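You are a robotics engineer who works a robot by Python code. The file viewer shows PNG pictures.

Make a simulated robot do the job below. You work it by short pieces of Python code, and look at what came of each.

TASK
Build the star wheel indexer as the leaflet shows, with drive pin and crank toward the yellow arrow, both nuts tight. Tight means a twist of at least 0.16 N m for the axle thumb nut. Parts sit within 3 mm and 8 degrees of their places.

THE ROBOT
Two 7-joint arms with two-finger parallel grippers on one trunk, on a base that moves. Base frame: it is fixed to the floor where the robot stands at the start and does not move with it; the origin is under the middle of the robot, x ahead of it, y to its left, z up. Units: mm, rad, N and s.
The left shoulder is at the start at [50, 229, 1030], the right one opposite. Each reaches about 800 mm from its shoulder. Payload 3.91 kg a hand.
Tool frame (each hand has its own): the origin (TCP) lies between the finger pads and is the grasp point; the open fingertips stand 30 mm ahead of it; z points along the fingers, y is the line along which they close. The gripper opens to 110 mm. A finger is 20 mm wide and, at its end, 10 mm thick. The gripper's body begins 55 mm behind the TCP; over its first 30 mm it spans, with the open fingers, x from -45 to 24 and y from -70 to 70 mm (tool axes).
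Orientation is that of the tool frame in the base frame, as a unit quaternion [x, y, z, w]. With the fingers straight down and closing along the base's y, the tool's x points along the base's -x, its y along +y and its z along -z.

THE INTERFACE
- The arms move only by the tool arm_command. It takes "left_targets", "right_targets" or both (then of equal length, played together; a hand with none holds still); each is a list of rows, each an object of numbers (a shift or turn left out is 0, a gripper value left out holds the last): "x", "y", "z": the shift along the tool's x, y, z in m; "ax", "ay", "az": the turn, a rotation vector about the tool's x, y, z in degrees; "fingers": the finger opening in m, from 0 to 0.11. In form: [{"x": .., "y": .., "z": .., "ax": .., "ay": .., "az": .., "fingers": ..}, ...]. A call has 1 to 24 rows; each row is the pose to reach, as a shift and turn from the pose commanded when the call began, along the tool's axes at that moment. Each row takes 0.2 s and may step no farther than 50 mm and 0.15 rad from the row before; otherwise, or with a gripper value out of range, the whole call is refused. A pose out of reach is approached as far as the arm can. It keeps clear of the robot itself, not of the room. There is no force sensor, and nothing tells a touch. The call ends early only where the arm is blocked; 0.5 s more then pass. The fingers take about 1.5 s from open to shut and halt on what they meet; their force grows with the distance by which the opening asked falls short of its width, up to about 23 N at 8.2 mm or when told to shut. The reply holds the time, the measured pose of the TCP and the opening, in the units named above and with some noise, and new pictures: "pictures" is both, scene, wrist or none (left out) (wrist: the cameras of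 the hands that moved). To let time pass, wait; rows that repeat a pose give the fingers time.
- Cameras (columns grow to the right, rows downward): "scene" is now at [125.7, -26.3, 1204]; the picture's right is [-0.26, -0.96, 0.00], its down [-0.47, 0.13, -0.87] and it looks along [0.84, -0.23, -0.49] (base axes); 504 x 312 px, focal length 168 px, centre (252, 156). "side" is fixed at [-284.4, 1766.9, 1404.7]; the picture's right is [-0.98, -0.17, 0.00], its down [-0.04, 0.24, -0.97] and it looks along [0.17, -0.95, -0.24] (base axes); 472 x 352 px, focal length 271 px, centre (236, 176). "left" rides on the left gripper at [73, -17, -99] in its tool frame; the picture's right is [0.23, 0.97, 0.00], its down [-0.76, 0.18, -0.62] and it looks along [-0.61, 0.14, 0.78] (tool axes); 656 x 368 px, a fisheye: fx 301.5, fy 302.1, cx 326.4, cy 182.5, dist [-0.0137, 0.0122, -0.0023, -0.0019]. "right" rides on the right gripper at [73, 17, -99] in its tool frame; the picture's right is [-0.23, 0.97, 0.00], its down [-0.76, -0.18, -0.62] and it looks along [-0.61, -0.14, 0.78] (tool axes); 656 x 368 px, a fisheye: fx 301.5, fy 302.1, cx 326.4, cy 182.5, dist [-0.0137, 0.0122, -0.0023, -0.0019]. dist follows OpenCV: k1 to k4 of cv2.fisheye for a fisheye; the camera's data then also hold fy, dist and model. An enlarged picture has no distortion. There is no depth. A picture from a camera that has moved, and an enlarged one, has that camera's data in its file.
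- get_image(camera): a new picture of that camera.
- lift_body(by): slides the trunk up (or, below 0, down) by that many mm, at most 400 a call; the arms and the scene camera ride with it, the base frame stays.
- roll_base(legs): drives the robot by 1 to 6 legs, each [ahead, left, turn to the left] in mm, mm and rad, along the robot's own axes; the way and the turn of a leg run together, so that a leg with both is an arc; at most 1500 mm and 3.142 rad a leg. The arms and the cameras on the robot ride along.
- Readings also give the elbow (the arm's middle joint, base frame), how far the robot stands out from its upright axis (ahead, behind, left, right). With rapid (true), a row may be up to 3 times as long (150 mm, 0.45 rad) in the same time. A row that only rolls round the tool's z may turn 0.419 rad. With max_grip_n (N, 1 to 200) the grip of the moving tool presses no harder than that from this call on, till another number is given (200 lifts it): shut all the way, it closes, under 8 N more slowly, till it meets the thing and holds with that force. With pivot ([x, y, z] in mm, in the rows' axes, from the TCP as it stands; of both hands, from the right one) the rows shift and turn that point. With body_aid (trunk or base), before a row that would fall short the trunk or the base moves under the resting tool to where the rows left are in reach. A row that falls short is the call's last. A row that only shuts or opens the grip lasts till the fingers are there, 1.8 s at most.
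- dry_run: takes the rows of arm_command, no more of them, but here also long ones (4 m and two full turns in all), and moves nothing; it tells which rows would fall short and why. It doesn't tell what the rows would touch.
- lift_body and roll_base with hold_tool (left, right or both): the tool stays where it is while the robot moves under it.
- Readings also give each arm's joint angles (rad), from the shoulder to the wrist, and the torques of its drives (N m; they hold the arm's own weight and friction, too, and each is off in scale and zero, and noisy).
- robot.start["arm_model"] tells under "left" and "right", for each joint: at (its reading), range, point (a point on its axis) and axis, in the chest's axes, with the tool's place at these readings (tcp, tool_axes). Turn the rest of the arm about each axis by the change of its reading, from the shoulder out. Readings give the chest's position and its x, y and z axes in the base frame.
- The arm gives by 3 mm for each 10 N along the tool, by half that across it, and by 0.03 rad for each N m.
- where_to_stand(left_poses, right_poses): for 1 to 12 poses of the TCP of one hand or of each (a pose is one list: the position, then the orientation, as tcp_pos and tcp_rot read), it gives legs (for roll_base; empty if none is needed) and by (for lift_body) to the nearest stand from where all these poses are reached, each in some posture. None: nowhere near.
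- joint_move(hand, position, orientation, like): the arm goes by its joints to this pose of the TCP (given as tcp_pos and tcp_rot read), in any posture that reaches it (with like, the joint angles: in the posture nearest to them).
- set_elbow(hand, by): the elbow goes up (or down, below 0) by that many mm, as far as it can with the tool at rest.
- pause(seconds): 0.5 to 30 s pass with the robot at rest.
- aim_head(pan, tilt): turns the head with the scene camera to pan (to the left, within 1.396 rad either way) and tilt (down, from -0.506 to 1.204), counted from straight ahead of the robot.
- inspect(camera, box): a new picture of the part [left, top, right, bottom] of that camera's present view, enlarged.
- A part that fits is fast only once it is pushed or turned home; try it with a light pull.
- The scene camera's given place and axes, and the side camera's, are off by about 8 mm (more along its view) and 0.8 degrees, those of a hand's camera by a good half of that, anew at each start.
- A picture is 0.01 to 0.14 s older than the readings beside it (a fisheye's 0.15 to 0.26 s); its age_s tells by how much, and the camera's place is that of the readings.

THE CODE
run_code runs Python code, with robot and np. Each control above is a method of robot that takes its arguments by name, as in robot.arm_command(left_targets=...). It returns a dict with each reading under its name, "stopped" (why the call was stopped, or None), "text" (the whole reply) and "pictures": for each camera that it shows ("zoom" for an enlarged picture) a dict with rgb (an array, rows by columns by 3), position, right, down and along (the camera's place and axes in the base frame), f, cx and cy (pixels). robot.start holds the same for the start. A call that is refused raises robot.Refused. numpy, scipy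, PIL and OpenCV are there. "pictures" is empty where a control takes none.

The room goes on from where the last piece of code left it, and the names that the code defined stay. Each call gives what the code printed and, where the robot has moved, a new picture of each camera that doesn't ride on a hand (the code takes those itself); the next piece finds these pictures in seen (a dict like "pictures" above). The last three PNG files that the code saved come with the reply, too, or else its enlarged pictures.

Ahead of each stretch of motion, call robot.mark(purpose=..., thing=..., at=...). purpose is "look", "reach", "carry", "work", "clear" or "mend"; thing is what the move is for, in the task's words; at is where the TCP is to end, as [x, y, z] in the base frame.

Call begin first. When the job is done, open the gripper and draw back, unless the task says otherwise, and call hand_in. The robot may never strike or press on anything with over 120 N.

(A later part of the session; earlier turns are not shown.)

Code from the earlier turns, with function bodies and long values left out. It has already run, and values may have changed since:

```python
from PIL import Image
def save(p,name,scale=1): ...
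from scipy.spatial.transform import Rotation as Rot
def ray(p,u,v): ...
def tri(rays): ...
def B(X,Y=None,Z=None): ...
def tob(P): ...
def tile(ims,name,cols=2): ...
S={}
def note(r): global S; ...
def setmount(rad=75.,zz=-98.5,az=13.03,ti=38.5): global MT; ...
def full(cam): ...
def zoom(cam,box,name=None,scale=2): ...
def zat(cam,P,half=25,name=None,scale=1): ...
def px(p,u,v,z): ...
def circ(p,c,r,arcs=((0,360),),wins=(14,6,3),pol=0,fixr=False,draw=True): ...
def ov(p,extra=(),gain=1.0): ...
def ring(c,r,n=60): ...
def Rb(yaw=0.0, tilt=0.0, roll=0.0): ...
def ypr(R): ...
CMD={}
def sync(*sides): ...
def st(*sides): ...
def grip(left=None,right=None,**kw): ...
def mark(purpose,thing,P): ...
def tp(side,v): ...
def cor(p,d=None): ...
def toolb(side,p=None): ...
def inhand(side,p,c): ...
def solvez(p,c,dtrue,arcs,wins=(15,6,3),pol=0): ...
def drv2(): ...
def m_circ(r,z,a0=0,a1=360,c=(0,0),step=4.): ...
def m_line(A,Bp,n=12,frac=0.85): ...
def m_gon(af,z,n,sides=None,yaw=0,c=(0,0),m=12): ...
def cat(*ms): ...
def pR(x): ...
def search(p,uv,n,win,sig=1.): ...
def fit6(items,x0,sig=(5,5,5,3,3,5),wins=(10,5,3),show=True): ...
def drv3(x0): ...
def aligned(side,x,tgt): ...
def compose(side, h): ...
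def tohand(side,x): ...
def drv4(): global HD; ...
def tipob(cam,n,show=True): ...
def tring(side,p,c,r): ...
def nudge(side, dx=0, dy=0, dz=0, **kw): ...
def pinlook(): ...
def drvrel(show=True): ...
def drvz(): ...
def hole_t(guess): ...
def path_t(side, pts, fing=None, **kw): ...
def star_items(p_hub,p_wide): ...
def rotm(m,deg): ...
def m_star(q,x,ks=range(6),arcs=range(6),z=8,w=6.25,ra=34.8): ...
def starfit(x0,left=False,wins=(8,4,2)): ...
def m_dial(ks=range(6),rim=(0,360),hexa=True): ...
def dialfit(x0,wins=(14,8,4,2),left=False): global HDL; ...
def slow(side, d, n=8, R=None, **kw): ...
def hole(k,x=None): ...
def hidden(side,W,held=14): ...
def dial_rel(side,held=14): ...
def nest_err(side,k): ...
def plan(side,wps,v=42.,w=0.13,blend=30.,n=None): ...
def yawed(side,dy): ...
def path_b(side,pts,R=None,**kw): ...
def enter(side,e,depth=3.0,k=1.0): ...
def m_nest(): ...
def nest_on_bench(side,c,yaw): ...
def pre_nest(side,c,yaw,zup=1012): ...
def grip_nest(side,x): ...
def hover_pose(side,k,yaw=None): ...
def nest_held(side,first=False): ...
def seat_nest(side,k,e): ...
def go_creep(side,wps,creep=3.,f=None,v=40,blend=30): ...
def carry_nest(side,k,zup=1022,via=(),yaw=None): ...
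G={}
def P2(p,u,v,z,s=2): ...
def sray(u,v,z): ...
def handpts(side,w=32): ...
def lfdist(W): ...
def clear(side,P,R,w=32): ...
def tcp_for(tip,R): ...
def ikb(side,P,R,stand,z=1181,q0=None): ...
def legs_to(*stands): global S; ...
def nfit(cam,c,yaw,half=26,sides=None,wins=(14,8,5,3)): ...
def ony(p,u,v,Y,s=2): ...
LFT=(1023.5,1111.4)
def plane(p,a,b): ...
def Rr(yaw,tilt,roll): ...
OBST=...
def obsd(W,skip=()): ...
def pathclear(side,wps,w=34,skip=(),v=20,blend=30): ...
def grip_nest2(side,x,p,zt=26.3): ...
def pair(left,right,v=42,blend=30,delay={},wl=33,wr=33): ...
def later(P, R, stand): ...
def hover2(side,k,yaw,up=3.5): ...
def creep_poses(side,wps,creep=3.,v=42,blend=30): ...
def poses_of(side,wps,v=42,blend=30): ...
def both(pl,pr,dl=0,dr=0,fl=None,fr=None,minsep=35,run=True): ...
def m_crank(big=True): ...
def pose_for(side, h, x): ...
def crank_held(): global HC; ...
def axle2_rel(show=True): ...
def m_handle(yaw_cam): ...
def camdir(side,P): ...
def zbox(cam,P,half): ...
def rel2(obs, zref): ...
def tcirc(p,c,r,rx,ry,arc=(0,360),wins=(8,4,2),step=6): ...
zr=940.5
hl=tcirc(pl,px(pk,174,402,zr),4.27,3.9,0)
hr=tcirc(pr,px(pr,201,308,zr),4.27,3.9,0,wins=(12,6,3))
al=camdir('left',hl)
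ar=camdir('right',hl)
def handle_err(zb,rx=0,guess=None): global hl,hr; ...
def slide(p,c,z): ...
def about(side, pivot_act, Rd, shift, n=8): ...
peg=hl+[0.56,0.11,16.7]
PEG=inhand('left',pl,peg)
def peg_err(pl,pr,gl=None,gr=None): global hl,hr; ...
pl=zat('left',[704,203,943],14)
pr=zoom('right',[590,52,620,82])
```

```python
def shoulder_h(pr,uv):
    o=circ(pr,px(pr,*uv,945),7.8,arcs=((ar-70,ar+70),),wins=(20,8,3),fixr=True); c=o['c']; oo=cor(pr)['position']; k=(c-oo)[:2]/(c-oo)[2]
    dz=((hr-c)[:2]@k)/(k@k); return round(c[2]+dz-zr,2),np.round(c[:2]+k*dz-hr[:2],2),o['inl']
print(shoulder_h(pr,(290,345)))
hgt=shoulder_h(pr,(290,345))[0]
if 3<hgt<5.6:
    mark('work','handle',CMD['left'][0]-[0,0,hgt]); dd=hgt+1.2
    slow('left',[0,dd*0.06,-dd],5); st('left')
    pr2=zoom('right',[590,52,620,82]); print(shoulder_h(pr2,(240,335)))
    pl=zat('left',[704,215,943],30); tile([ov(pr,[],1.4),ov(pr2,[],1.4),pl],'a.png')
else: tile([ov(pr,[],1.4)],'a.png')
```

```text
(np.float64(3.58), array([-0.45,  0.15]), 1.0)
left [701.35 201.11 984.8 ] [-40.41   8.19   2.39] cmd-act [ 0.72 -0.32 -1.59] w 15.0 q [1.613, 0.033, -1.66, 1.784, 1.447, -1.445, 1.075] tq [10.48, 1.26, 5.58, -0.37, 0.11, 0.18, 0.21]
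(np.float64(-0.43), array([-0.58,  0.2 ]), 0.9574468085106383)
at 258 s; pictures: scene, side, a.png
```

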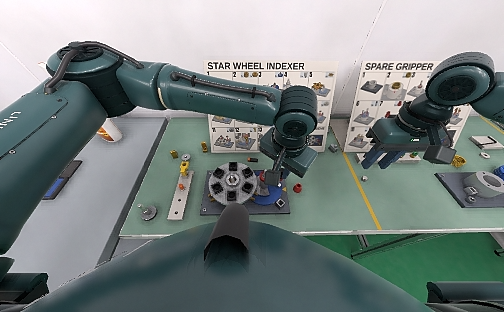

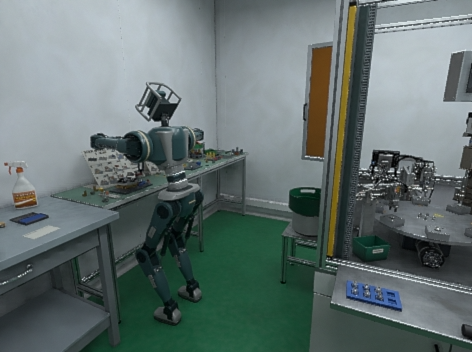

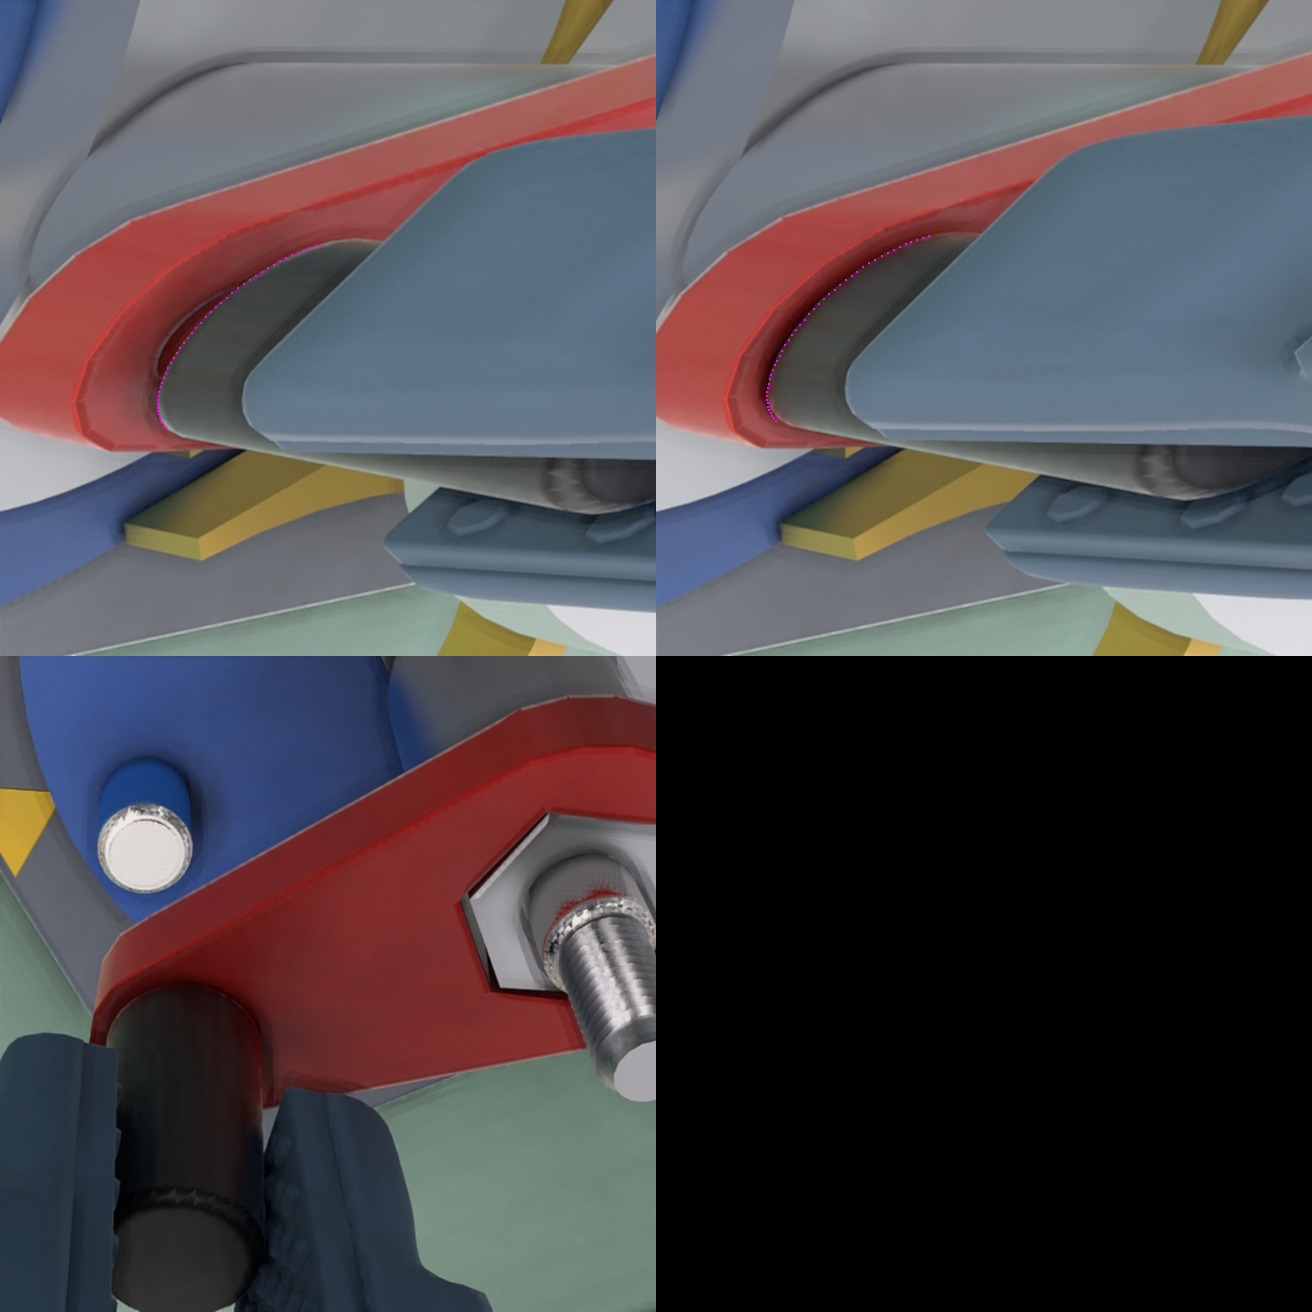

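```python
mark('clear','handle',[735,330,1030]); slow('left',[0,0,0.8],1); grip(left=27)
P,R=CMD['left']; both(poses_of('left',[(P+[0,-2,45],None),([735,330,1035],Rb(0,15))],blend=20),[CMD['right']]); st('left')
ps=zat('scene',[706.6,215,945],45)
def wire(side):
    P,R=toolb(side); L=[]
    def box(x0,x1,y0,y1,z0,z1):
        for a in np.linspace(0,1,14):
            for y in(y0,y1):
                for z in(z0,z1): L.append((x0+(x1-x0)*a,y,z))
            for x in(x0,x1):
                for z in(z0,z1): L.append((x,y0+(y1-y0)*a,z))
                for y in(y0,y1): L.append((x,y,z0+(z1-z0)*a))
    box(-24,24,-70,70,-55,-105)
    return P+np.array(L)@R.T
p1=zat('scene',tp('right',[10,0,-60]),105); p2=zat('scene',tp('left',[10,0,-60]),105)
G['hR']=p1; G['hL']=p2; G['hRpose']=toolb('right'); G['hLpose']=toolb('left')
Image.fromarray(ov(p1,[wire('right')],1.5)).resize((1008,624),Image.LANCZOS).save('a.png'); Image.fromarray(ov(p2,[wire('left')],1.5)).resize((1008,624),Image.LANCZOS).save('b.png'); save(ps,'c.png',2)
```

```text
rows 11 hand-hand 74
left [ 735.35  330.7  1035.67] [-0.12 14.84 -0.2 ] cmd-act [-0.35 -0.7  -0.67] w 26.6 q [1.71, 0.431, -1.604, 2.073, 1.436, -1.55, 1.656] tq [10.12, 1.47, 5.43, -1.34, -0.22, -0.01, 0.13]
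at 261 s; pictures: scene, side, a.png, b.png, c.png
```

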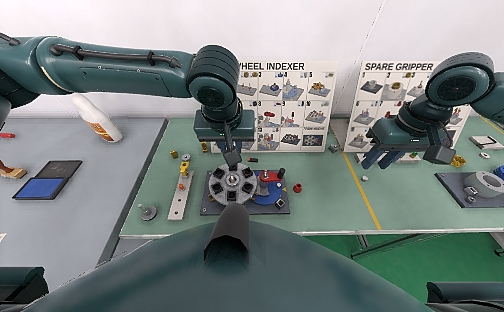

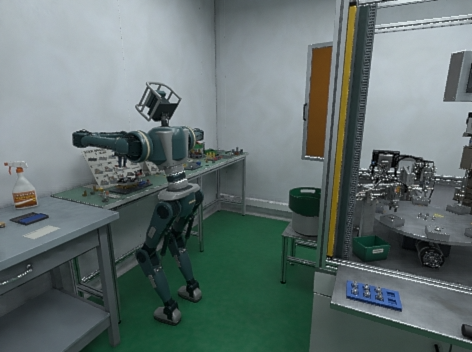

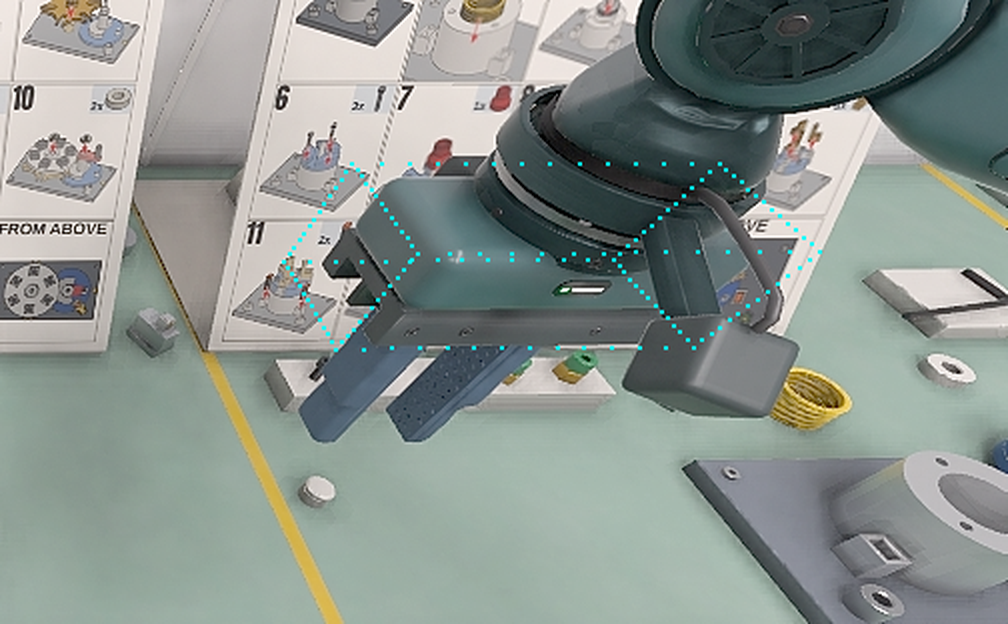

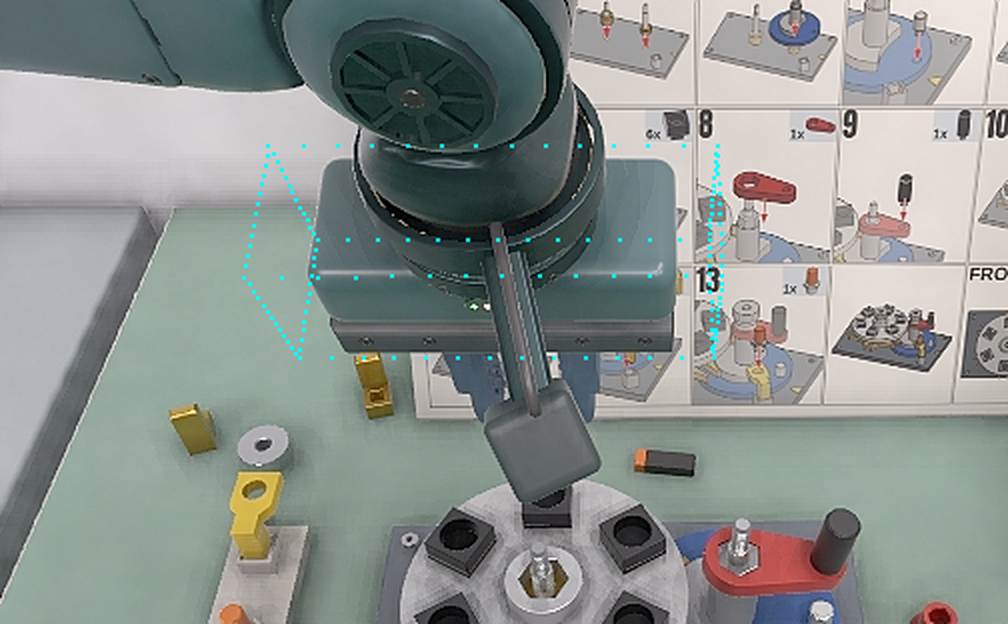

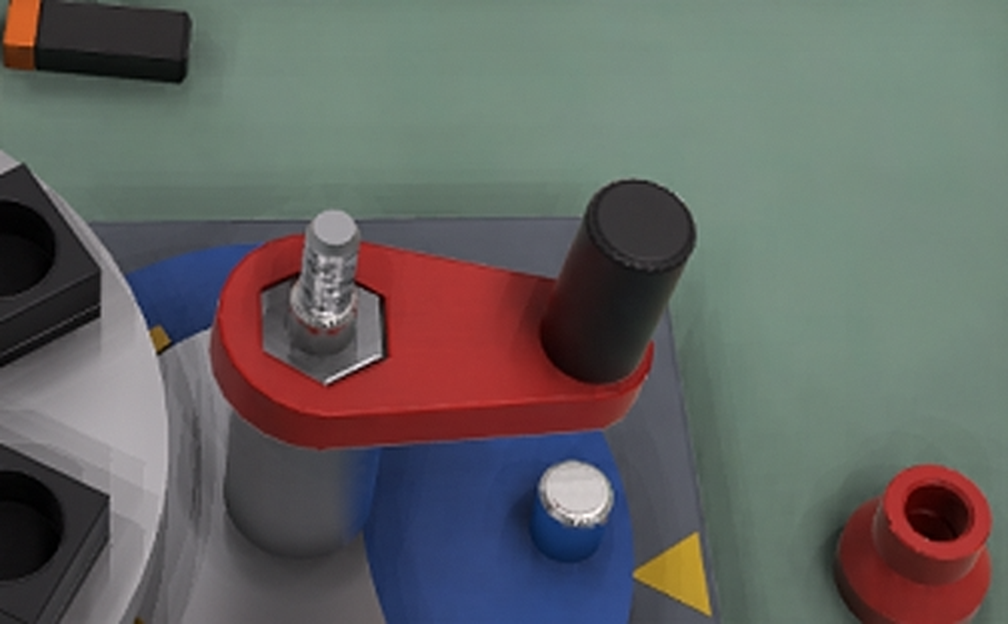

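```python
from scipy.optimize import minimize
def handpts(side,w=32):
    pts=[]; g=lambda a,b,n: np.linspace(a,b,n)
    for z in (-55,-40,-25,-10,0,12,13,22,30):
        t=10 if z>12.5 else np.interp(z,[-55,12],[19,14])
        for x in(-10.5,10.5):
            for y in (w/2,w/2+t): pts+=[(x,y,z),(x,-y,z)]
    for z in (-55,-66,-78,-89,-100):
        for x in g(-24,24,5):
            for y in g(-58,58,21):
                if z==-55 or abs(x)==24 or abs(y)==58: pts.append((x,y,z))
    for z in (-60,-75,-95,-112):
        for y in g(-25,25,6): pts.append((-45,y,z))
    for z in g(-100,-160,5):
        for a in np.arange(0,6.28,0.3): pts.append((42*np.cos(a),42*np.sin(a),z))
    U=np.array([(np.cos(a)*np.cos(b),np.sin(a)*np.cos(b),np.sin(b)) for a in np.arange(0,6.28,.4) for b in g(-1.5,1.5,9)])
    t,M=MT[side]; cam=t-11*M[:,2]+25*U
    return np.r_[np.array(pts),[0,0,-190]+54*U,cam]
def lfsigned(W):
    # signed: negative once a point is behind a leaflet's face and within its width
    a=np.array([867.,850.5]); b=np.array(LFT,float); d=(b-a)/np.linalg.norm(b-a); n=np.array([d[1],-d[0]]); q=W[:,[0,2]]-a; t=q@n; s=q@d; out=[]
    for y0,y1 in((3.6,426),(-491,-69)):
        D_=np.c_[np.maximum(y0-W[:,1],W[:,1]-y1),-t,s-np.linalg.norm(b-a)]
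        out.append(np.linalg.norm(np.maximum(D_,0),axis=1)+np.minimum(D_.max(1),0))
    return np.minimum(*out)
def keypts(alpha,s,vs,inpad=12,L=90.4,Ls=33):
    a=np.radians(alpha); u=np.array([s*np.sin(a),0,np.cos(a)]); ex=np.array([s*min(8,25*np.tan(a)*.3),0,29]); E=ex-u*inpad; Bn=E+u*L; v=np.array([0,vs,0.])
    return np.r_[E+u*np.linspace(0,L,16)[:,None],Bn+v*np.linspace(0,Ls,8)[1:,None]],u,v
H4=handpts('right',4.5)
def best(alpha,s,vs,tip,minslope,tries=14):
    K,u,v=keypts(alpha,s,vs); rng=np.random.default_rng(0); res=[]
    def ev(rv):
        R=Rot.from_rotvec(rv).as_matrix(); P=np.array(tip)-R@K[-1]; W=P+H4@R.T; Wk=P+K@R.T
        c=min(lfsigned(W).min(),lfsigned(Wk).min()-2.3,W[:,2].min()-862,Wk[:16,2].min()-866); sl=np.degrees(np.arcsin(-(R@v)[2]))
        return c,sl,R,P
    for i in range(tries):
        ub=np.array([np.cos(.3),0,-np.sin(.3)]); ph=np.radians(rng.uniform(35,145)); vb=np.array([0,np.cos(ph),0])+np.sin(ph)*np.cross(ub,[0,1,0])*-1
        if vb[2]>0: vb=np.array([-vb[0],vb[1],-vb[2]])
        r0=Rot.align_vectors([ub,vb],[u,v])[0].as_rotvec()
        o=minimize(lambda rv:(lambda c,sl,*_:-c+2*max(0,minslope-sl))(*ev(rv)),r0,method='Nelder-Mead',options=dict(maxfev=500,xatol=1e-3,fatol=1e-2,initial_simplex=r0+np.r_[[[0,0,0]],.25*np.eye(3)]))
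        res.append((o.fun,o.x))
    rv=min(res,key=lambda r:r[0])[1]; c,sl,R,P=ev(rv)
    return 'clear %.1f slope %.0f'%(c,sl),np.round(R@u,2),np.round(R@v,2),'z',np.round(R[:,2],2),'x',np.round(R[:,0],2),np.round(P)
for al_ in (55,45,35,25):
    for ms in (35,50): print(al_,ms,*best(al_,1,-1,[1033,-31.7,853.5],ms,6))
```

```text
55 35 clear 2.6 slope 41 [ 0.56  0.44 -0.7 ] [-0.27 -0.71 -0.65] z [ 0.96 -0.2  -0.17] x [ 0.01  0.68 -0.74] [970. -42. 941.]
55 50 clear -1.4 slope 50 [ 0.66  0.47 -0.59] [-0.27 -0.58 -0.77] z [ 0.95 -0.28 -0.12] x [ 0.14  0.76 -0.63] [961. -47. 933.]
45 35 clear 8.6 slope 43 [ 0.67  0.37 -0.65] [-0.29 -0.67 -0.69] z [ 0.96 -0.19 -0.22] x [-0.02  0.72 -0.69] [963. -39. 938.]
45 50 clear 6.7 slope 50 [ 0.75  0.36 -0.56] [-0.3  -0.57 -0.77] z [ 0.95 -0.27 -0.17] x [ 0.11  0.78 -0.62] [956. -39. 932.]
35 35 clear 12.8 slope 50 [ 0.81  0.31 -0.51] [-0.26 -0.59 -0.77] z [ 0.97 -0.18 -0.19] x [ 0.03  0.79 -0.61] [950. -35. 927.]
35 50 clear 12.8 slope 50 [ 0.81  0.31 -0.5 ] [-0.26 -0.59 -0.77] z [ 0.97 -0.18 -0.19] x [ 0.03  0.79 -0.61] [950. -35. 927.]
25 35 clear 15.6 slope 58 [ 0.88  0.23 -0.43] [-0.3  -0.43 -0.85] z [ 0.95 -0.16 -0.26] x [ 0.03  0.89 -0.46] [947. -34. 924.]
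25 50 clear 15.6 slope 58 [ 0.88  0.23 -0.43] [-0.3  -0.43 -0.85] z [ 0.95 -0.16 -0.26] x [ 0.03  0.89 -0.46] [947. -34. 924.]
at 261 s; pictures: none, as the robot has not moved
```

```python
KE=np.array([887.2,-592.1,862.7]); KB=np.array([900.5,-681.5,862.7]); ku=(KB-KE)/np.linalg.norm(KB-KE); kv=np.cross([0,0,1],ku)
def pickpose(tp_,roll,s,h=6.0):
    # tool leaning back from the bend by tp_, rolled about the key by roll (toward the robot); s=+1: camera on the bend's side
    a=np.radians(tp_); z=ku*np.sin(a)+np.array([0,0,-1])*np.cos(a); x=s*(ku*np.cos(a)+np.array([0,0,1])*np.sin(a)); R=np.c_[x,np.cross(z,x),z]
    Rr_=Rot.from_rotvec(ku*np.radians(-roll)).as_matrix(); R=Rr_@R; up=Rr_@[0,0,1]
    corner=np.array([-s*10,0,30.]); back=h*np.tan(a) if tp_<45 else h*np.tan(a)
    C=KE+ku*min(back+1,8)-up*h
    return C-R@corner,R
def best2(side,K,v,tip,minslope,tries=6,view=False):
    H=handpts(side,4.5); rng=np.random.default_rng(0); res=[]; u=(K[15]-K[0])/np.linalg.norm(K[15]-K[0])
    def ev(rv):
        R=Rot.from_rotvec(rv).as_matrix(); P=np.array(tip)-R@K[-1]; W=P+H@R.T; Wk=P+K@R.T
        c=min(lfsigned(W).min(),lfsigned(Wk).min()-2.3,W[:,2].min()-862,Wk[:16,2].min()-862); sl=np.degrees(np.arcsin(-(R@v)[2]))
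        cam=P+R@MT[side][0]; los=lfdist(cam+(np.array(tip)-cam)*np.linspace(0,1,40)[:,None]).min()
        return c,sl,R,P,los
    for i in range(tries):
        ub=np.array([np.cos(.3),0,-np.sin(.3)]); ph=np.radians(35+110*i/(tries-1)); vb=np.array([-np.sin(.3)*np.sin(ph),np.cos(ph),-np.cos(.3)*np.sin(ph)])
        r0=Rot.align_vectors([ub,vb],[u,v])[0].as_rotvec()
        o=minimize(lambda rv:(lambda c,sl,*_:-c+2*max(0,minslope-sl))(*ev(rv)),r0,method='Nelder-Mead',options=dict(maxfev=300,xatol=1e-3,fatol=1e-2,initial_simplex=r0+np.r_[[[0,0,0]],.25*np.eye(3)]))
        res.append((o.fun,o.x))
    return ev(min(res,key=lambda r:r[0])[1])
KW=np.r_[KE+ku*np.linspace(0,90.4,16)[:,None],KB+kv*np.linspace(0,33,8)[1:,None]]; print(kv)
for k in('n4','n5'): OBST.pop(k,None)
OBST['w2']=(842,-593,13,858)
for s in (1,-1):
  for tp_,roll in ((35,0),(45,15),(45,28),(55,15),(55,28),(62,28)):
    P,R=pickpose(tp_,roll,s); W=P+handpts('right',11)@R.T; K=(KW-P)@R; v=kv@R
    c,sl,Ru,Pu,los=best2('right',K,v,[1033,-31.7,853.5],45,4)
    print(s,tp_,roll,'pick: leaf %.1f low %.1f'%(lfsigned(W).min(),W[:,2].min()),obsd(W,('block',)),'| use: %.1f slope %.0f los %.0f'%(c,sl,los),'z',np.round(Ru[:,2],2),'x',np.round(Ru[:,0],2))
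```

```text
[ 0.99  0.15 -0.  ]
1 35 0 pick: leaf 12.6 low 856.4 (17.7, 'w2') | use: 1.6 slope 50 los 0 z [ 0.96 -0.22 -0.19] x [ 0.06  0.78 -0.62]
1 45 15 pick: leaf -8.2 low 852.6 (18.0, 'w2') | use: 4.1 slope 55 los 0 z [ 0.96 -0.22 -0.19] x [ 0.05  0.79 -0.61]
1 45 28 pick: leaf -37.9 low 849.8 (18.9, 'w2') | use: 0.5 slope 53 los 0 z [ 0.95 -0.23 -0.2 ] x [ 0.05  0.76 -0.64]
1 55 15 pick: leaf -14.7 low 852.5 (18.4, 'w2') | use: 10.1 slope 56 los 0 z [ 0.95 -0.17 -0.25] x [-0.01  0.81 -0.59]
1 55 28 pick: leaf -36.3 low 849.8 (19.3, 'w2') | use: 7.3 slope 59 los 0 z [ 0.96 -0.21 -0.2 ] x [ 0.04  0.78 -0.62]
1 62 28 pick: leaf -35.5 low 849.7 (19.3, 'w2') | use: 12.0 slope 60 los 0 z [ 0.96 -0.17 -0.24] x [-0.01  0.79 -0.61]
-1 35 0 pick: leaf -0.8 low 856.4 (17.7, 'w2') | use: -2.5 slope 53 los 0 z [ 0.97 -0.2  -0.17] x [-0.06 -0.81  0.58]
-1 45 15 pick: leaf -24.3 low 852.6 (18.0, 'w2') | use: 0.6 slope 50 los 0 z [ 0.94 -0.15 -0.31] x [ 0.07 -0.79  0.61]
-1 45 28 pick: leaf -38.0 low 849.8 (18.9, 'w2') | use: -2.5 slope 46 los 0 z [ 0.96 -0.12 -0.24] x [ 0.1  -0.66  0.75]
-1 55 15 pick: leaf -30.7 low 848.2 (18.4, 'w2') | use: 8.3 slope 48 los 0 z [ 0.92 -0.11 -0.39] x [ 0.16 -0.79  0.6 ]
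-1 55 28 pick: leaf -36.4 low 843.3 (19.3, 'w2') | use: 5.4 slope 49 los 0 z [ 0.93 -0.13 -0.35] x [ 0.14 -0.76  0.64]
-1 62 28 pick: leaf -36.0 low 826.4 (19.3, 'w2') | use: 11.3 slope 51 los 0 z [ 0.92 -0.1  -0.37] x [ 0.18 -0.73  0.65]
at 261 s; pictures: none, as the robot has not moved
```

```python
for s in (1,-1):
  for tp_,roll in ((45,-15),(45,-25),(55,-15),(55,-25),(62,-25)):
    P,R=pickpose(tp_,roll,s); W=P+handpts('right',11)@R.T; K=(KW-P)@R; v=kv@R
    c,sl,Ru,Pu,los=best2('right',K,v,[1033,-31.7,853.5],45,4)
    print(s,tp_,roll,'pick: leaf %.1f low %.1f'%(lfsigned(W).min(),W[:,2].min()),obsd(W,('block',)),'| use: %.1f slope %.0f los %.0f'%(c,sl,los),'z',np.round(Ru[:,2],2),'x',np.round(Ru[:,0],2))
for side in('left','right'):
  for sl in (10,15,20,25,31):
    R=Rb(180,-(90-sl)); K=np.r_[np.array([0,0,16.])+np.array([0,0,1])*np.linspace(0,90.4,16)[:,None],np.array([0,0,106.4])+np.array([-1,0,0])*np.linspace(0,33,8)[1:,None]]
    P=np.array([1033,-31.7,853.5])-R@K[-1]; W=P+handpts(side,4)@R.T; cam=P+R@MT[side][0]
    print(side,sl,'clear %.1f low %.0f los %.0f'%(lfsigned(W).min(),W[:,2].min(),lfdist(cam+(np.array([1033,-31.7,858])-cam)*np.linspace(0,1,40)[:,None]).min()),np.round(P),np.round(R[:,2],2),np.round(R[:,0],2))
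```

```text
1 45 -15 pick: leaf 13.0 low 852.6 (12.8, 'w2') | use: 10.6 slope 46 los 0 z [ 0.95 -0.2  -0.24] x [ 0.04  0.84 -0.54]
1 45 -25 pick: leaf 23.0 low 850.4 (11.7, 'w2') | use: 11.1 slope 48 los 0 z [ 0.93 -0.25 -0.29] x [ 0.11  0.9  -0.42]
1 55 -15 pick: leaf -1.7 low 852.5 (12.5, 'w2') | use: 14.9 slope 54 los 0 z [ 0.93 -0.19 -0.3 ] x [ 0.07  0.92 -0.38]
1 55 -25 pick: leaf 8.9 low 850.3 (12.5, 'w2') | use: 15.6 slope 55 los 0 z [ 0.88 -0.21 -0.41] x [ 0.12  0.96 -0.23]
1 62 -25 pick: leaf -1.5 low 850.3 (2.7, 'spring') | use: 18.9 slope 57 los 0 z [ 0.85 -0.17 -0.49] x [ 0.13  0.99 -0.11]
-1 45 -15 pick: leaf -1.0 low 852.6 (12.8, 'w2') | use: 8.3 slope 45 los 0 z [ 0.94 -0.14 -0.32] x [ 0.05 -0.84  0.55]
-1 45 -25 pick: leaf 5.6 low 850.4 (11.7, 'w2') | use: 9.4 slope 45 los 0 z [ 0.88 -0.21 -0.42] x [ 0.01 -0.89  0.45]
-1 55 -15 pick: leaf -19.0 low 852.5 (12.5, 'w2') | use: 13.9 slope 49 los 0 z [ 0.89 -0.16 -0.43] x [ 0.03 -0.91  0.41]
-1 55 -25 pick: leaf -15.1 low 850.3 (12.5, 'w2') | use: 15.0 slope 53 los 1 z [ 0.86 -0.2  -0.46] x [-0.08 -0.96  0.25]
-1 62 -25 pick: leaf -30.2 low 843.1 (5.5, 'gplate') | use: 18.9 slope 57 los 0 z [ 0.85 -0.17 -0.5 ] x [-0.13 -0.99  0.11]
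left 10 clear 13.1 low 871 los 25 [934. -32. 904.] [ 0.98 -0.   -0.17] [ 0.17 -0.    0.98]
left 15 clear 16.5 low 885 los 25 [939. -32. 913.] [ 0.97 -0.   -0.26] [ 0.26 -0.    0.97]
left 20 clear 16.5 low 899 los 24 [944. -32. 921.] [ 0.94 -0.   -0.34] [ 0.34 -0.    0.94]
left 25 clear 16.5 low 906 los 24 [951. -32. 928.] [ 0.91 -0.   -0.42] [ 0.42 -0.    0.91]
left 31 clear 16.4 low 912 los 24 [959. -32. 937.] [ 0.86 -0.   -0.52] [ 0.52 -0.    0.86]
right 10 clear 13.1 low 871 los 27 [934. -32. 904.] [ 0.98 -0.   -0.17] [ 0.17 -0.    0.98]
right 15 clear 16.5 low 885 los 27 [939. -32. 913.] [ 0.97 -0.   -0.26] [ 0.26 -0.    0.97]
right 20 clear 16.5 low 899 los 27 [944. -32. 921.] [ 0.94 -0.   -0.34] [ 0.34 -0.    0.94]
right 25 clear 16.5 low 906 los 27 [951. -32. 928.] [ 0.91 -0.   -0.42] [ 0.42 -0.    0.91]
right 31 clear 16.4 low 912 los 26 [959. -32. 937.] [ 0.86 -0.   -0.52] [ 0.52 -0.    0.86]
at 261 s; pictures: none, as the robot has not moved
```

```python
RAKE=(330,-50,0)
robot.mark(purpose='reach',thing='hex key',at=[float(x) for x in B(885,-580,885)])
r=note(robot.roll_base(legs=legs_to(RAKE))); sync(); print(r['robot x, y, heading'],tob(r['chest position']))
st('left','right')
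pj=zat('left',[872,-33,865],30); pk=zat('scene',[905,-645,862],50); pk2=zbox('right',[900,-640,862],60)
tile([full('left'),full('right')],'a.png',1); tile([pj,pk2],'b.png'); save(pk,'c.png',2)
```

```text
[304.9, -138.0, -0.272] [ 331.12  -47.15 1190.4 ]
left [ 715.69   -6.9  1036.38] [ 0.58 14.86 -0.08] cmd-act [0. 0. 0.] w 26.6 q [1.71, 0.433, -1.604, 2.073, 1.436, -1.552, 1.655] tq [10.24, 1.86, 5.6, -1.17, -0.2, 0.05, 0.16]
right [ 687.27 -361.56 1022.82] [ 0.96 -0.01  0.05] cmd-act [0. 0. 0.] w 32.2 q [1.484, 1.326, -1.393, 2.175, 1.607, -1.658, 0.831] tq [7.15, 0.7, 6.82, -0.17, -0.09, -0.2, -0.08]
at 265 s; pictures: scene, side, a.png, b.png, c.png
```

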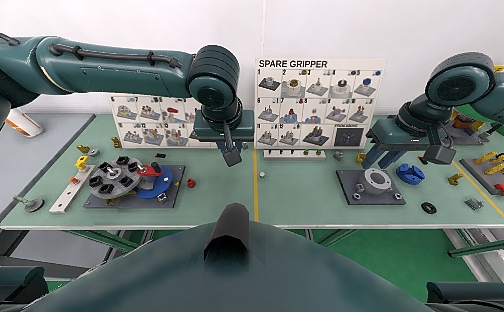

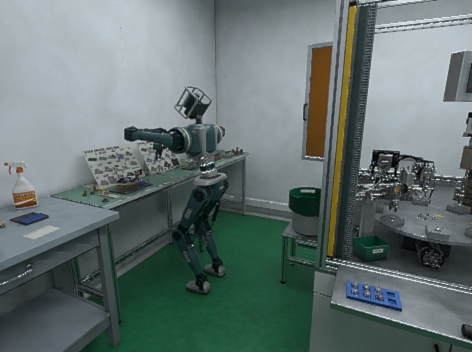

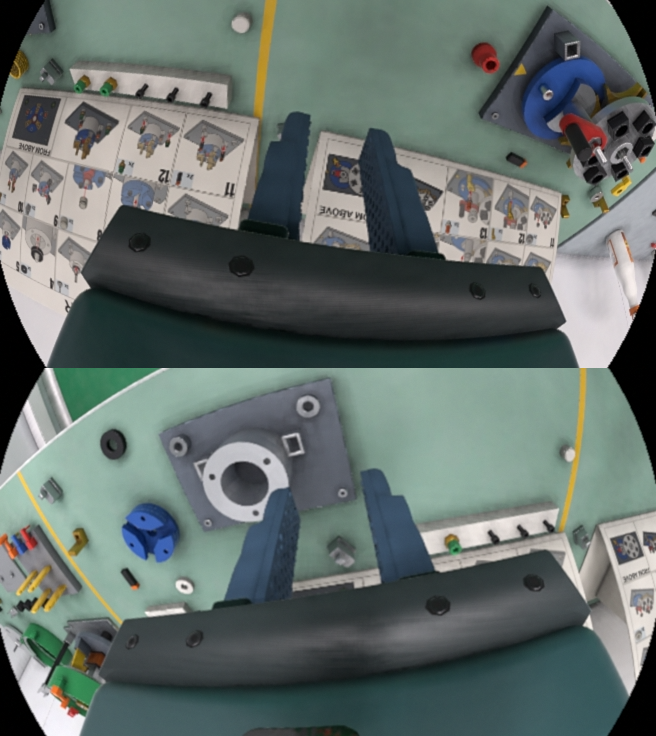

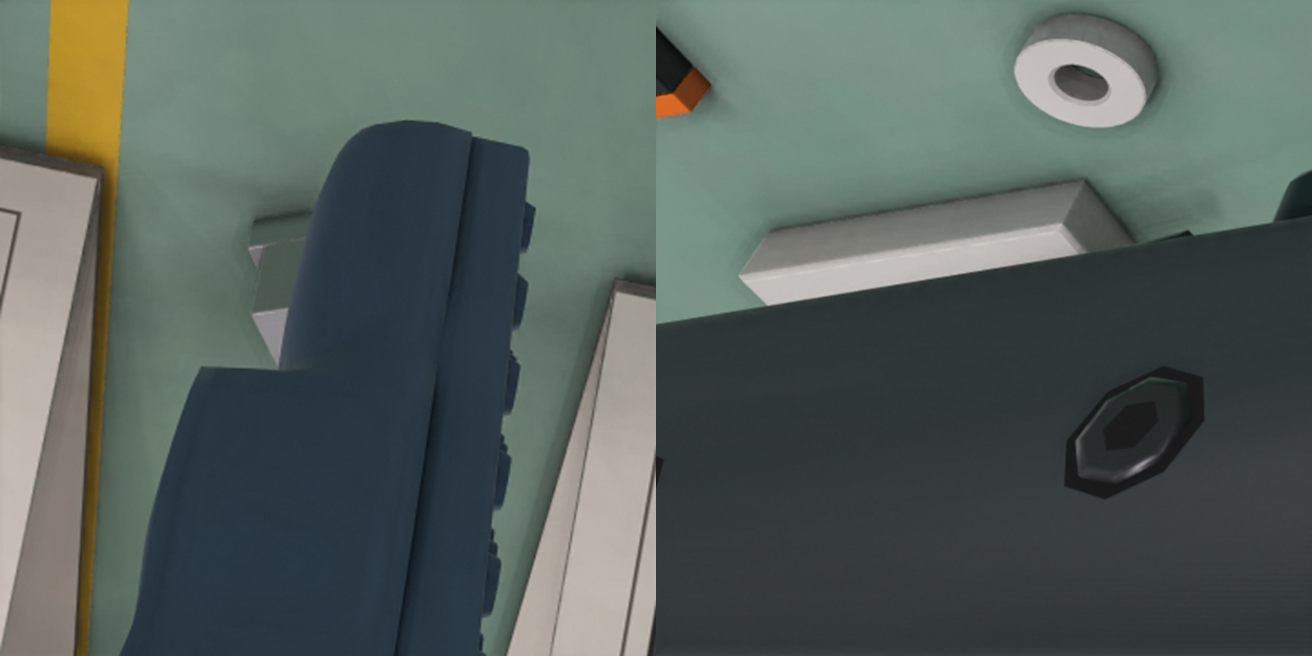

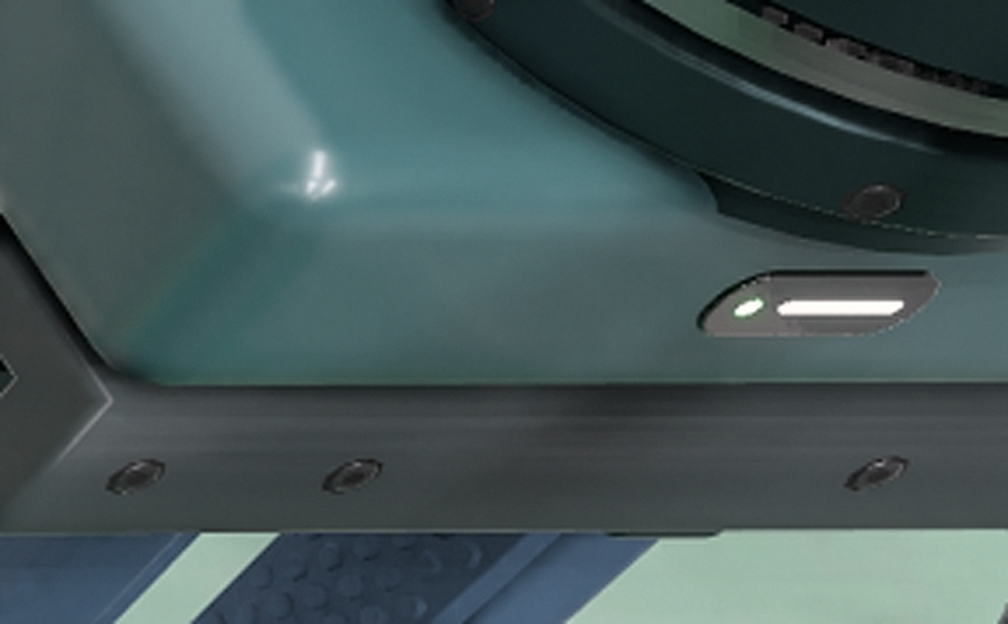

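```python
def pickpose(tp_,roll,s,h=7.5,back=6.5,KE=KE,ku=ku):
    a=np.radians(tp_); z=ku*np.sin(a)+np.array([0,0,-1])*np.cos(a); x=s*(ku*np.cos(a)+np.array([0,0,1])*np.sin(a)); R=np.c_[x,np.cross(z,x),z]
    Rr_=Rot.from_rotvec(ku*np.radians(-roll)).as_matrix(); R=Rr_@R; up=Rr_@[0,0,1]
    return KE+ku*back-up*h-R@np.array([-s*10,0,30.]),R
stand=(331.1,-47.2,0.3)
for tp_,roll in ((45,-15),(48,-17),(50,-20)):
    Pk,Rk=pickpose(tp_,roll,1); W=Pk+handpts('right',12)@Rk.T; K=(KW-Pk)@Rk; v=kv@Rk
    c,sl,Ru,Pu,los=best2('right',K,v,[1033,-31.7,853.5],47,4)
    print(tp_,roll,'pick: leaf %.1f low %.1f'%(lfsigned(W).min(),W[:,2].min()),obsd(W,('block',)),'| use: %.1f slope %.0f'%(c,sl),np.round(Pu),np.round(Ru[:,2],2))
    print('   ',*ikb('right',Pk,Rk,stand,1190,np.array([1.3,.6,-1.4,1.4,1.5,-.8,-.6]))); print('   ',*ikb('right',Pu,Ru,stand,1190,np.array([1.2,.2,-1.2,1.2,1.,-.5,1.])))
Rj=Rb(-155,-33); Pj=tcp_for([873,-33,863],Rj); print(clear('left',Pj,Rj,26),*ikb('left',Pj,Rj,stand,1190,np.array([1.5,.3,-1.6,1.6,1.2,-1.2,-1.])))
Rv=Rb(-165,-45); Pv=np.array([900,-33,1215])-Rv@MT['left'][0]; print(Pv,clear('left',Pv,Rv,26),*ikb('left',Pv,Rv,stand,1190,np.array([1.5,.3,-1.6,1.6,1.2,-1.2,-1.])))
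```

```text
45 -15 pick: leaf 11.9 low 851.0 (12.0, 'w2') | use: 10.0 slope 47 [953. -38. 924.] [ 0.96 -0.21 -0.21]
    [ 0.99  0.98 -1.26  1.29  0.47 -1.32 -1.09] 0.0 0.69 [ 544. -523. 1093.]
    [ 0.68 -0.08 -0.98  1.18 -0.8  -1.18  2.39] 0.0 0.32 [ 584. -233.  958.]
48 -17 pick: leaf 9.4 low 850.5 (11.9, 'w2') | use: 11.6 slope 48 [951. -36. 925.] [ 0.94 -0.22 -0.25]
    [ 0.95  0.97 -1.23  1.31  0.39 -1.34 -1.03] 0.0 0.67 [ 542. -521. 1086.]
    [ 0.68 -0.09 -0.97  1.19 -0.76 -1.2   2.41] 0.0 0.31 [ 585. -229.  959.]
50 -20 pick: leaf 10.4 low 849.8 (11.9, 'w2') | use: 12.7 slope 50 [951. -36. 926.] [ 0.92 -0.23 -0.3 ]
    [ 0.9   0.97 -1.18  1.33  0.31 -1.34 -0.97] 0.0 0.67 [ 537. -521. 1078.]
    [ 0.7  -0.11 -0.95  1.19 -0.7  -1.24  2.44] 0.0 0.29 [ 588. -225.  963.]
{'leaf': np.float64(10.7), 'at': [-10.0, 23.0, 22.0], 'wall': np.float64(183.3), 'low': np.float64(914.0)} [ 1.35  0.11 -1.75  1.42  0.82 -1.5  -1.27] 0.0 0.51 [ 682.  197. 1118.]
[ 921.72  -44.79 1093.7 ] {'leaf': np.float64(43.3), 'at': [10.0, 23.0, 30.0], 'wall': np.float64(118.7), 'low': np.float64(1104.3)} [ 1.79  0.11 -1.74  1.42  1.02 -1.46 -1.53] 0.0 0.52 [ 683.  199. 1255.]
at 265 s; pictures: none, as the robot has not moved
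```

```python
Pk,Rk=pickpose(46,-16,1); upk=Rot.from_rotvec(ku*np.radians(16)).as_matrix()@[0,0,1]; print(upk,Pk,ypr(Rk))
wr=[(Pk+upk*85+[-25,0,0],Rk),(Pk+upk*22,None)]
wl=[(Pj-Rj@[0,0,95]+[0,0,10],Rj),(Pj-Rj@[0,0,32],None)]
pathclear('right',wr+[(Pk,None)],14,skip=('block',)); pathclear('left',wl+[(Pj,None)],27)
pl_=plan('left',wl,42,.145,30,plan('left',wl,42,.145,30)); pr_=poses_of('right',wr); print(len(pl_),len(pr_))
both(pl_,pr_,run=False)
```

```text
[-0.27 -0.04  0.96] [ 880.41 -584.89  882.44] [ 82.53 -43.75 -22.43]
leaflet 10.0 wall 152.4 obst (10.9, 'w2') lowest 850.5
leaflet 10.2 wall 183.1 obst (39.4, 'strip3') lowest 857.3
25 20
rows 25 hand-hand 232
at 265 s; pictures: scene, side
```

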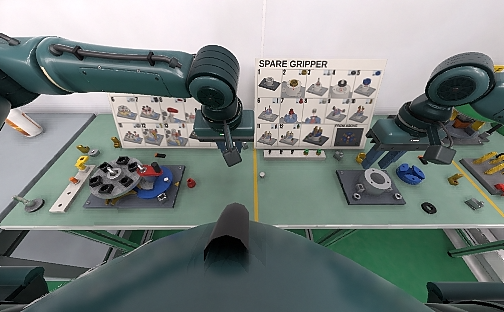

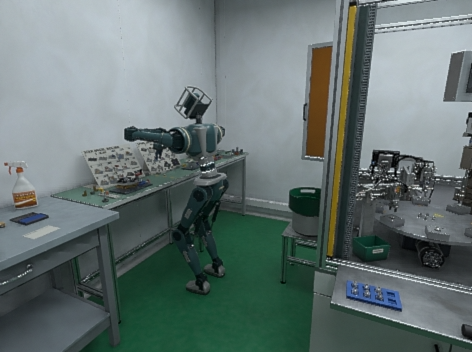

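```python
pl_=pl_[:23]+[pl_[-1]]
mark('reach','hex key',Pk); both(pl_,pr_,dr=2,fr=(13,0.3),fl=(28,0.3)); st('left','right'); print(tob(S['right_elbow']),tob(S['left_elbow']))
pk=zat('right',KE+ku*15,24); pkw=zat('right',KE+ku*55+kv*12,60); pj=zat('left',[873,-33,866],28)
tile([ov(pk,[KW]),ov(pkw,[KW]),pj,full('left')],'a.png')
G['pk']=pk;G['pkw']=pkw;G['pj']=pj
```

```text
rows 24 hand-hand 217
left [844.14 -47.34 916.03] [-155.25  -32.99   -0.26] cmd-act [-1.74  0.07 -1.03] w 27.6 q [1.667, 0.021, -2.066, 1.503, 1.145, -1.318, -1.075] tq [13.33, 2.15, 4.67, -1.55, -0.45, -0.23, 0.18]
right [ 874.53 -586.56  901.96] [ 82.26 -43.78 -22.63] cmd-act [-0.12  0.78  1.63] w 13.6 q [1.356, 1.026, -1.782, 1.356, 0.644, -1.26, -0.913] tq [11.73, 2.55, 6.64, -0.16, -0.76, -0.31, -0.1]
[ 554.5  -534.12 1147.5 ] [ 693.08  169.08 1214.8 ]
at 271 s; pictures: scene, side, a.png
```

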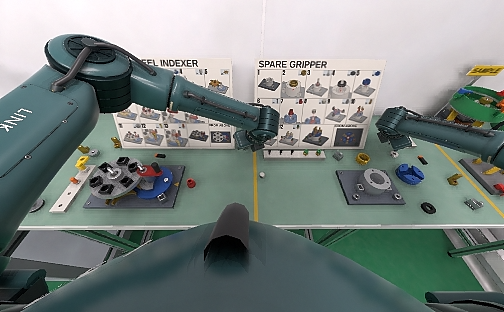

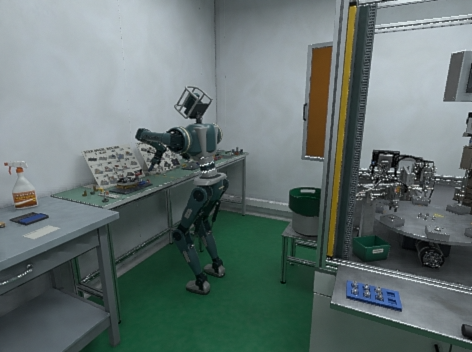

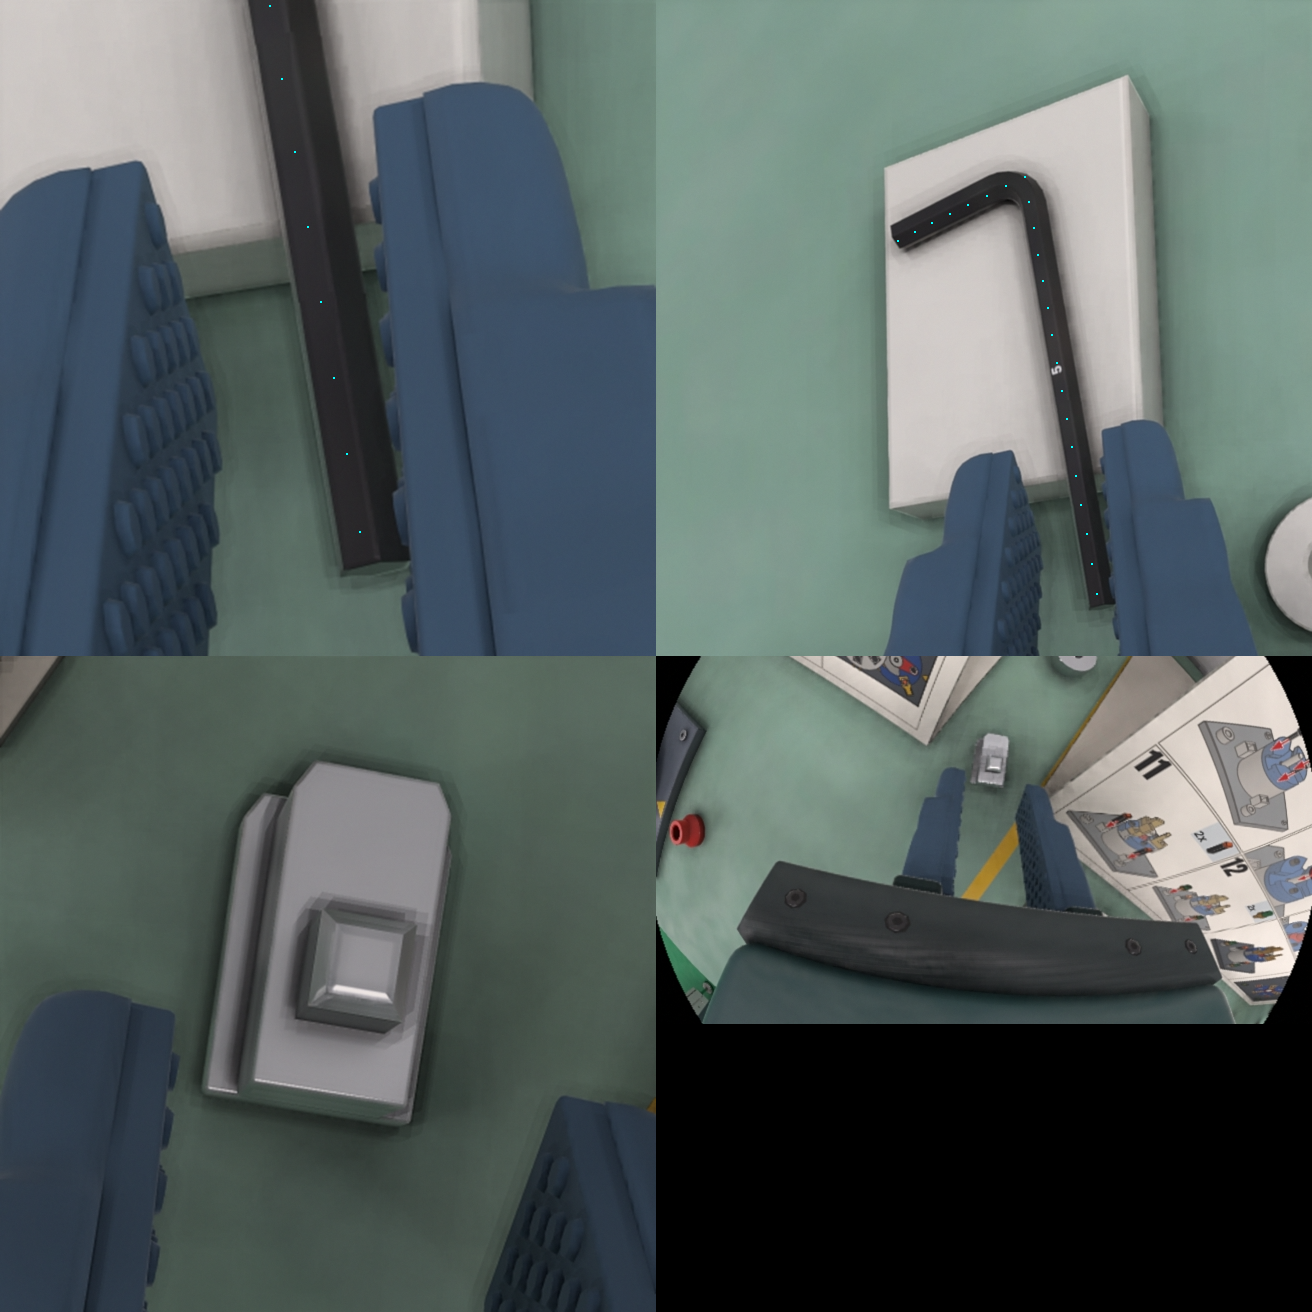

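```python
def T2(*obs):
    P,r=tri([ray(cor(p),u,v) for p,u,v in obs]); return np.round(P,1),np.round(r,2)
g=G['r1']; pk=G['pk']; pkw=G['pkw']; pj=G['pj']
print('end',T2((pk,378,565),(g,395/2,370/2)))
print('tip',T2((pkw,239,237),(g,577/2,272/2)))
print('blk far-left top',T2((pkw,234,508),(g,387/2,269/2)),'blk far-right top',T2((pkw,229,168),(g,620/2,269/2)),'near right top',T2((pkw,472,76),(g,728/2,395/2)))
gg=G['gap']
print('nub',T2((pj,362,305),(gg,512/2,455/2)))
print('body top near-left',T2((pj,255,423),(gg,498/2,503/2)),'near-right',T2((pj,410,446),(gg,543/2,490/2)))
print('base near-left',T2((pj,204,430),(gg,497/2,537/2)))
Image.fromarray(np.asarray(gg['rgb'])[205:285,220:290].astype('uint8')).resize((840,960),Image.BICUBIC).save('a.png')
pn=zat('left',[971,-33,862],25); save(pn,'b.png',1)
```

```text
end (array([ 884.7, -589.1,  865.5]), array([0.01, 0.01]))
tip (array([ 931. , -675.1,  866.1]), array([0.27, 0.27]))
blk far-left top (array([ 935.7, -615.4,  862.7]), array([0.18, 0.18])) blk far-right top (array([ 935.4, -694.3,  863.5]), array([0.33, 0.33])) near right top (array([ 876.9, -695. ,  862.6]), array([0.07, 0.07]))
nub (array([875.7, -34.1, 876.3]), array([0.9, 0.9]))
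body top near-left (array([863.5, -31.4, 867.6]), array([0.64, 0.64])) near-right (array([870.5, -44.7, 866.2]), array([0.14, 0.14]))
base near-left (array([862. , -29.6, 853.5]), array([0.74, 0.74]))
at 271 s; pictures: a.png, b.png
```

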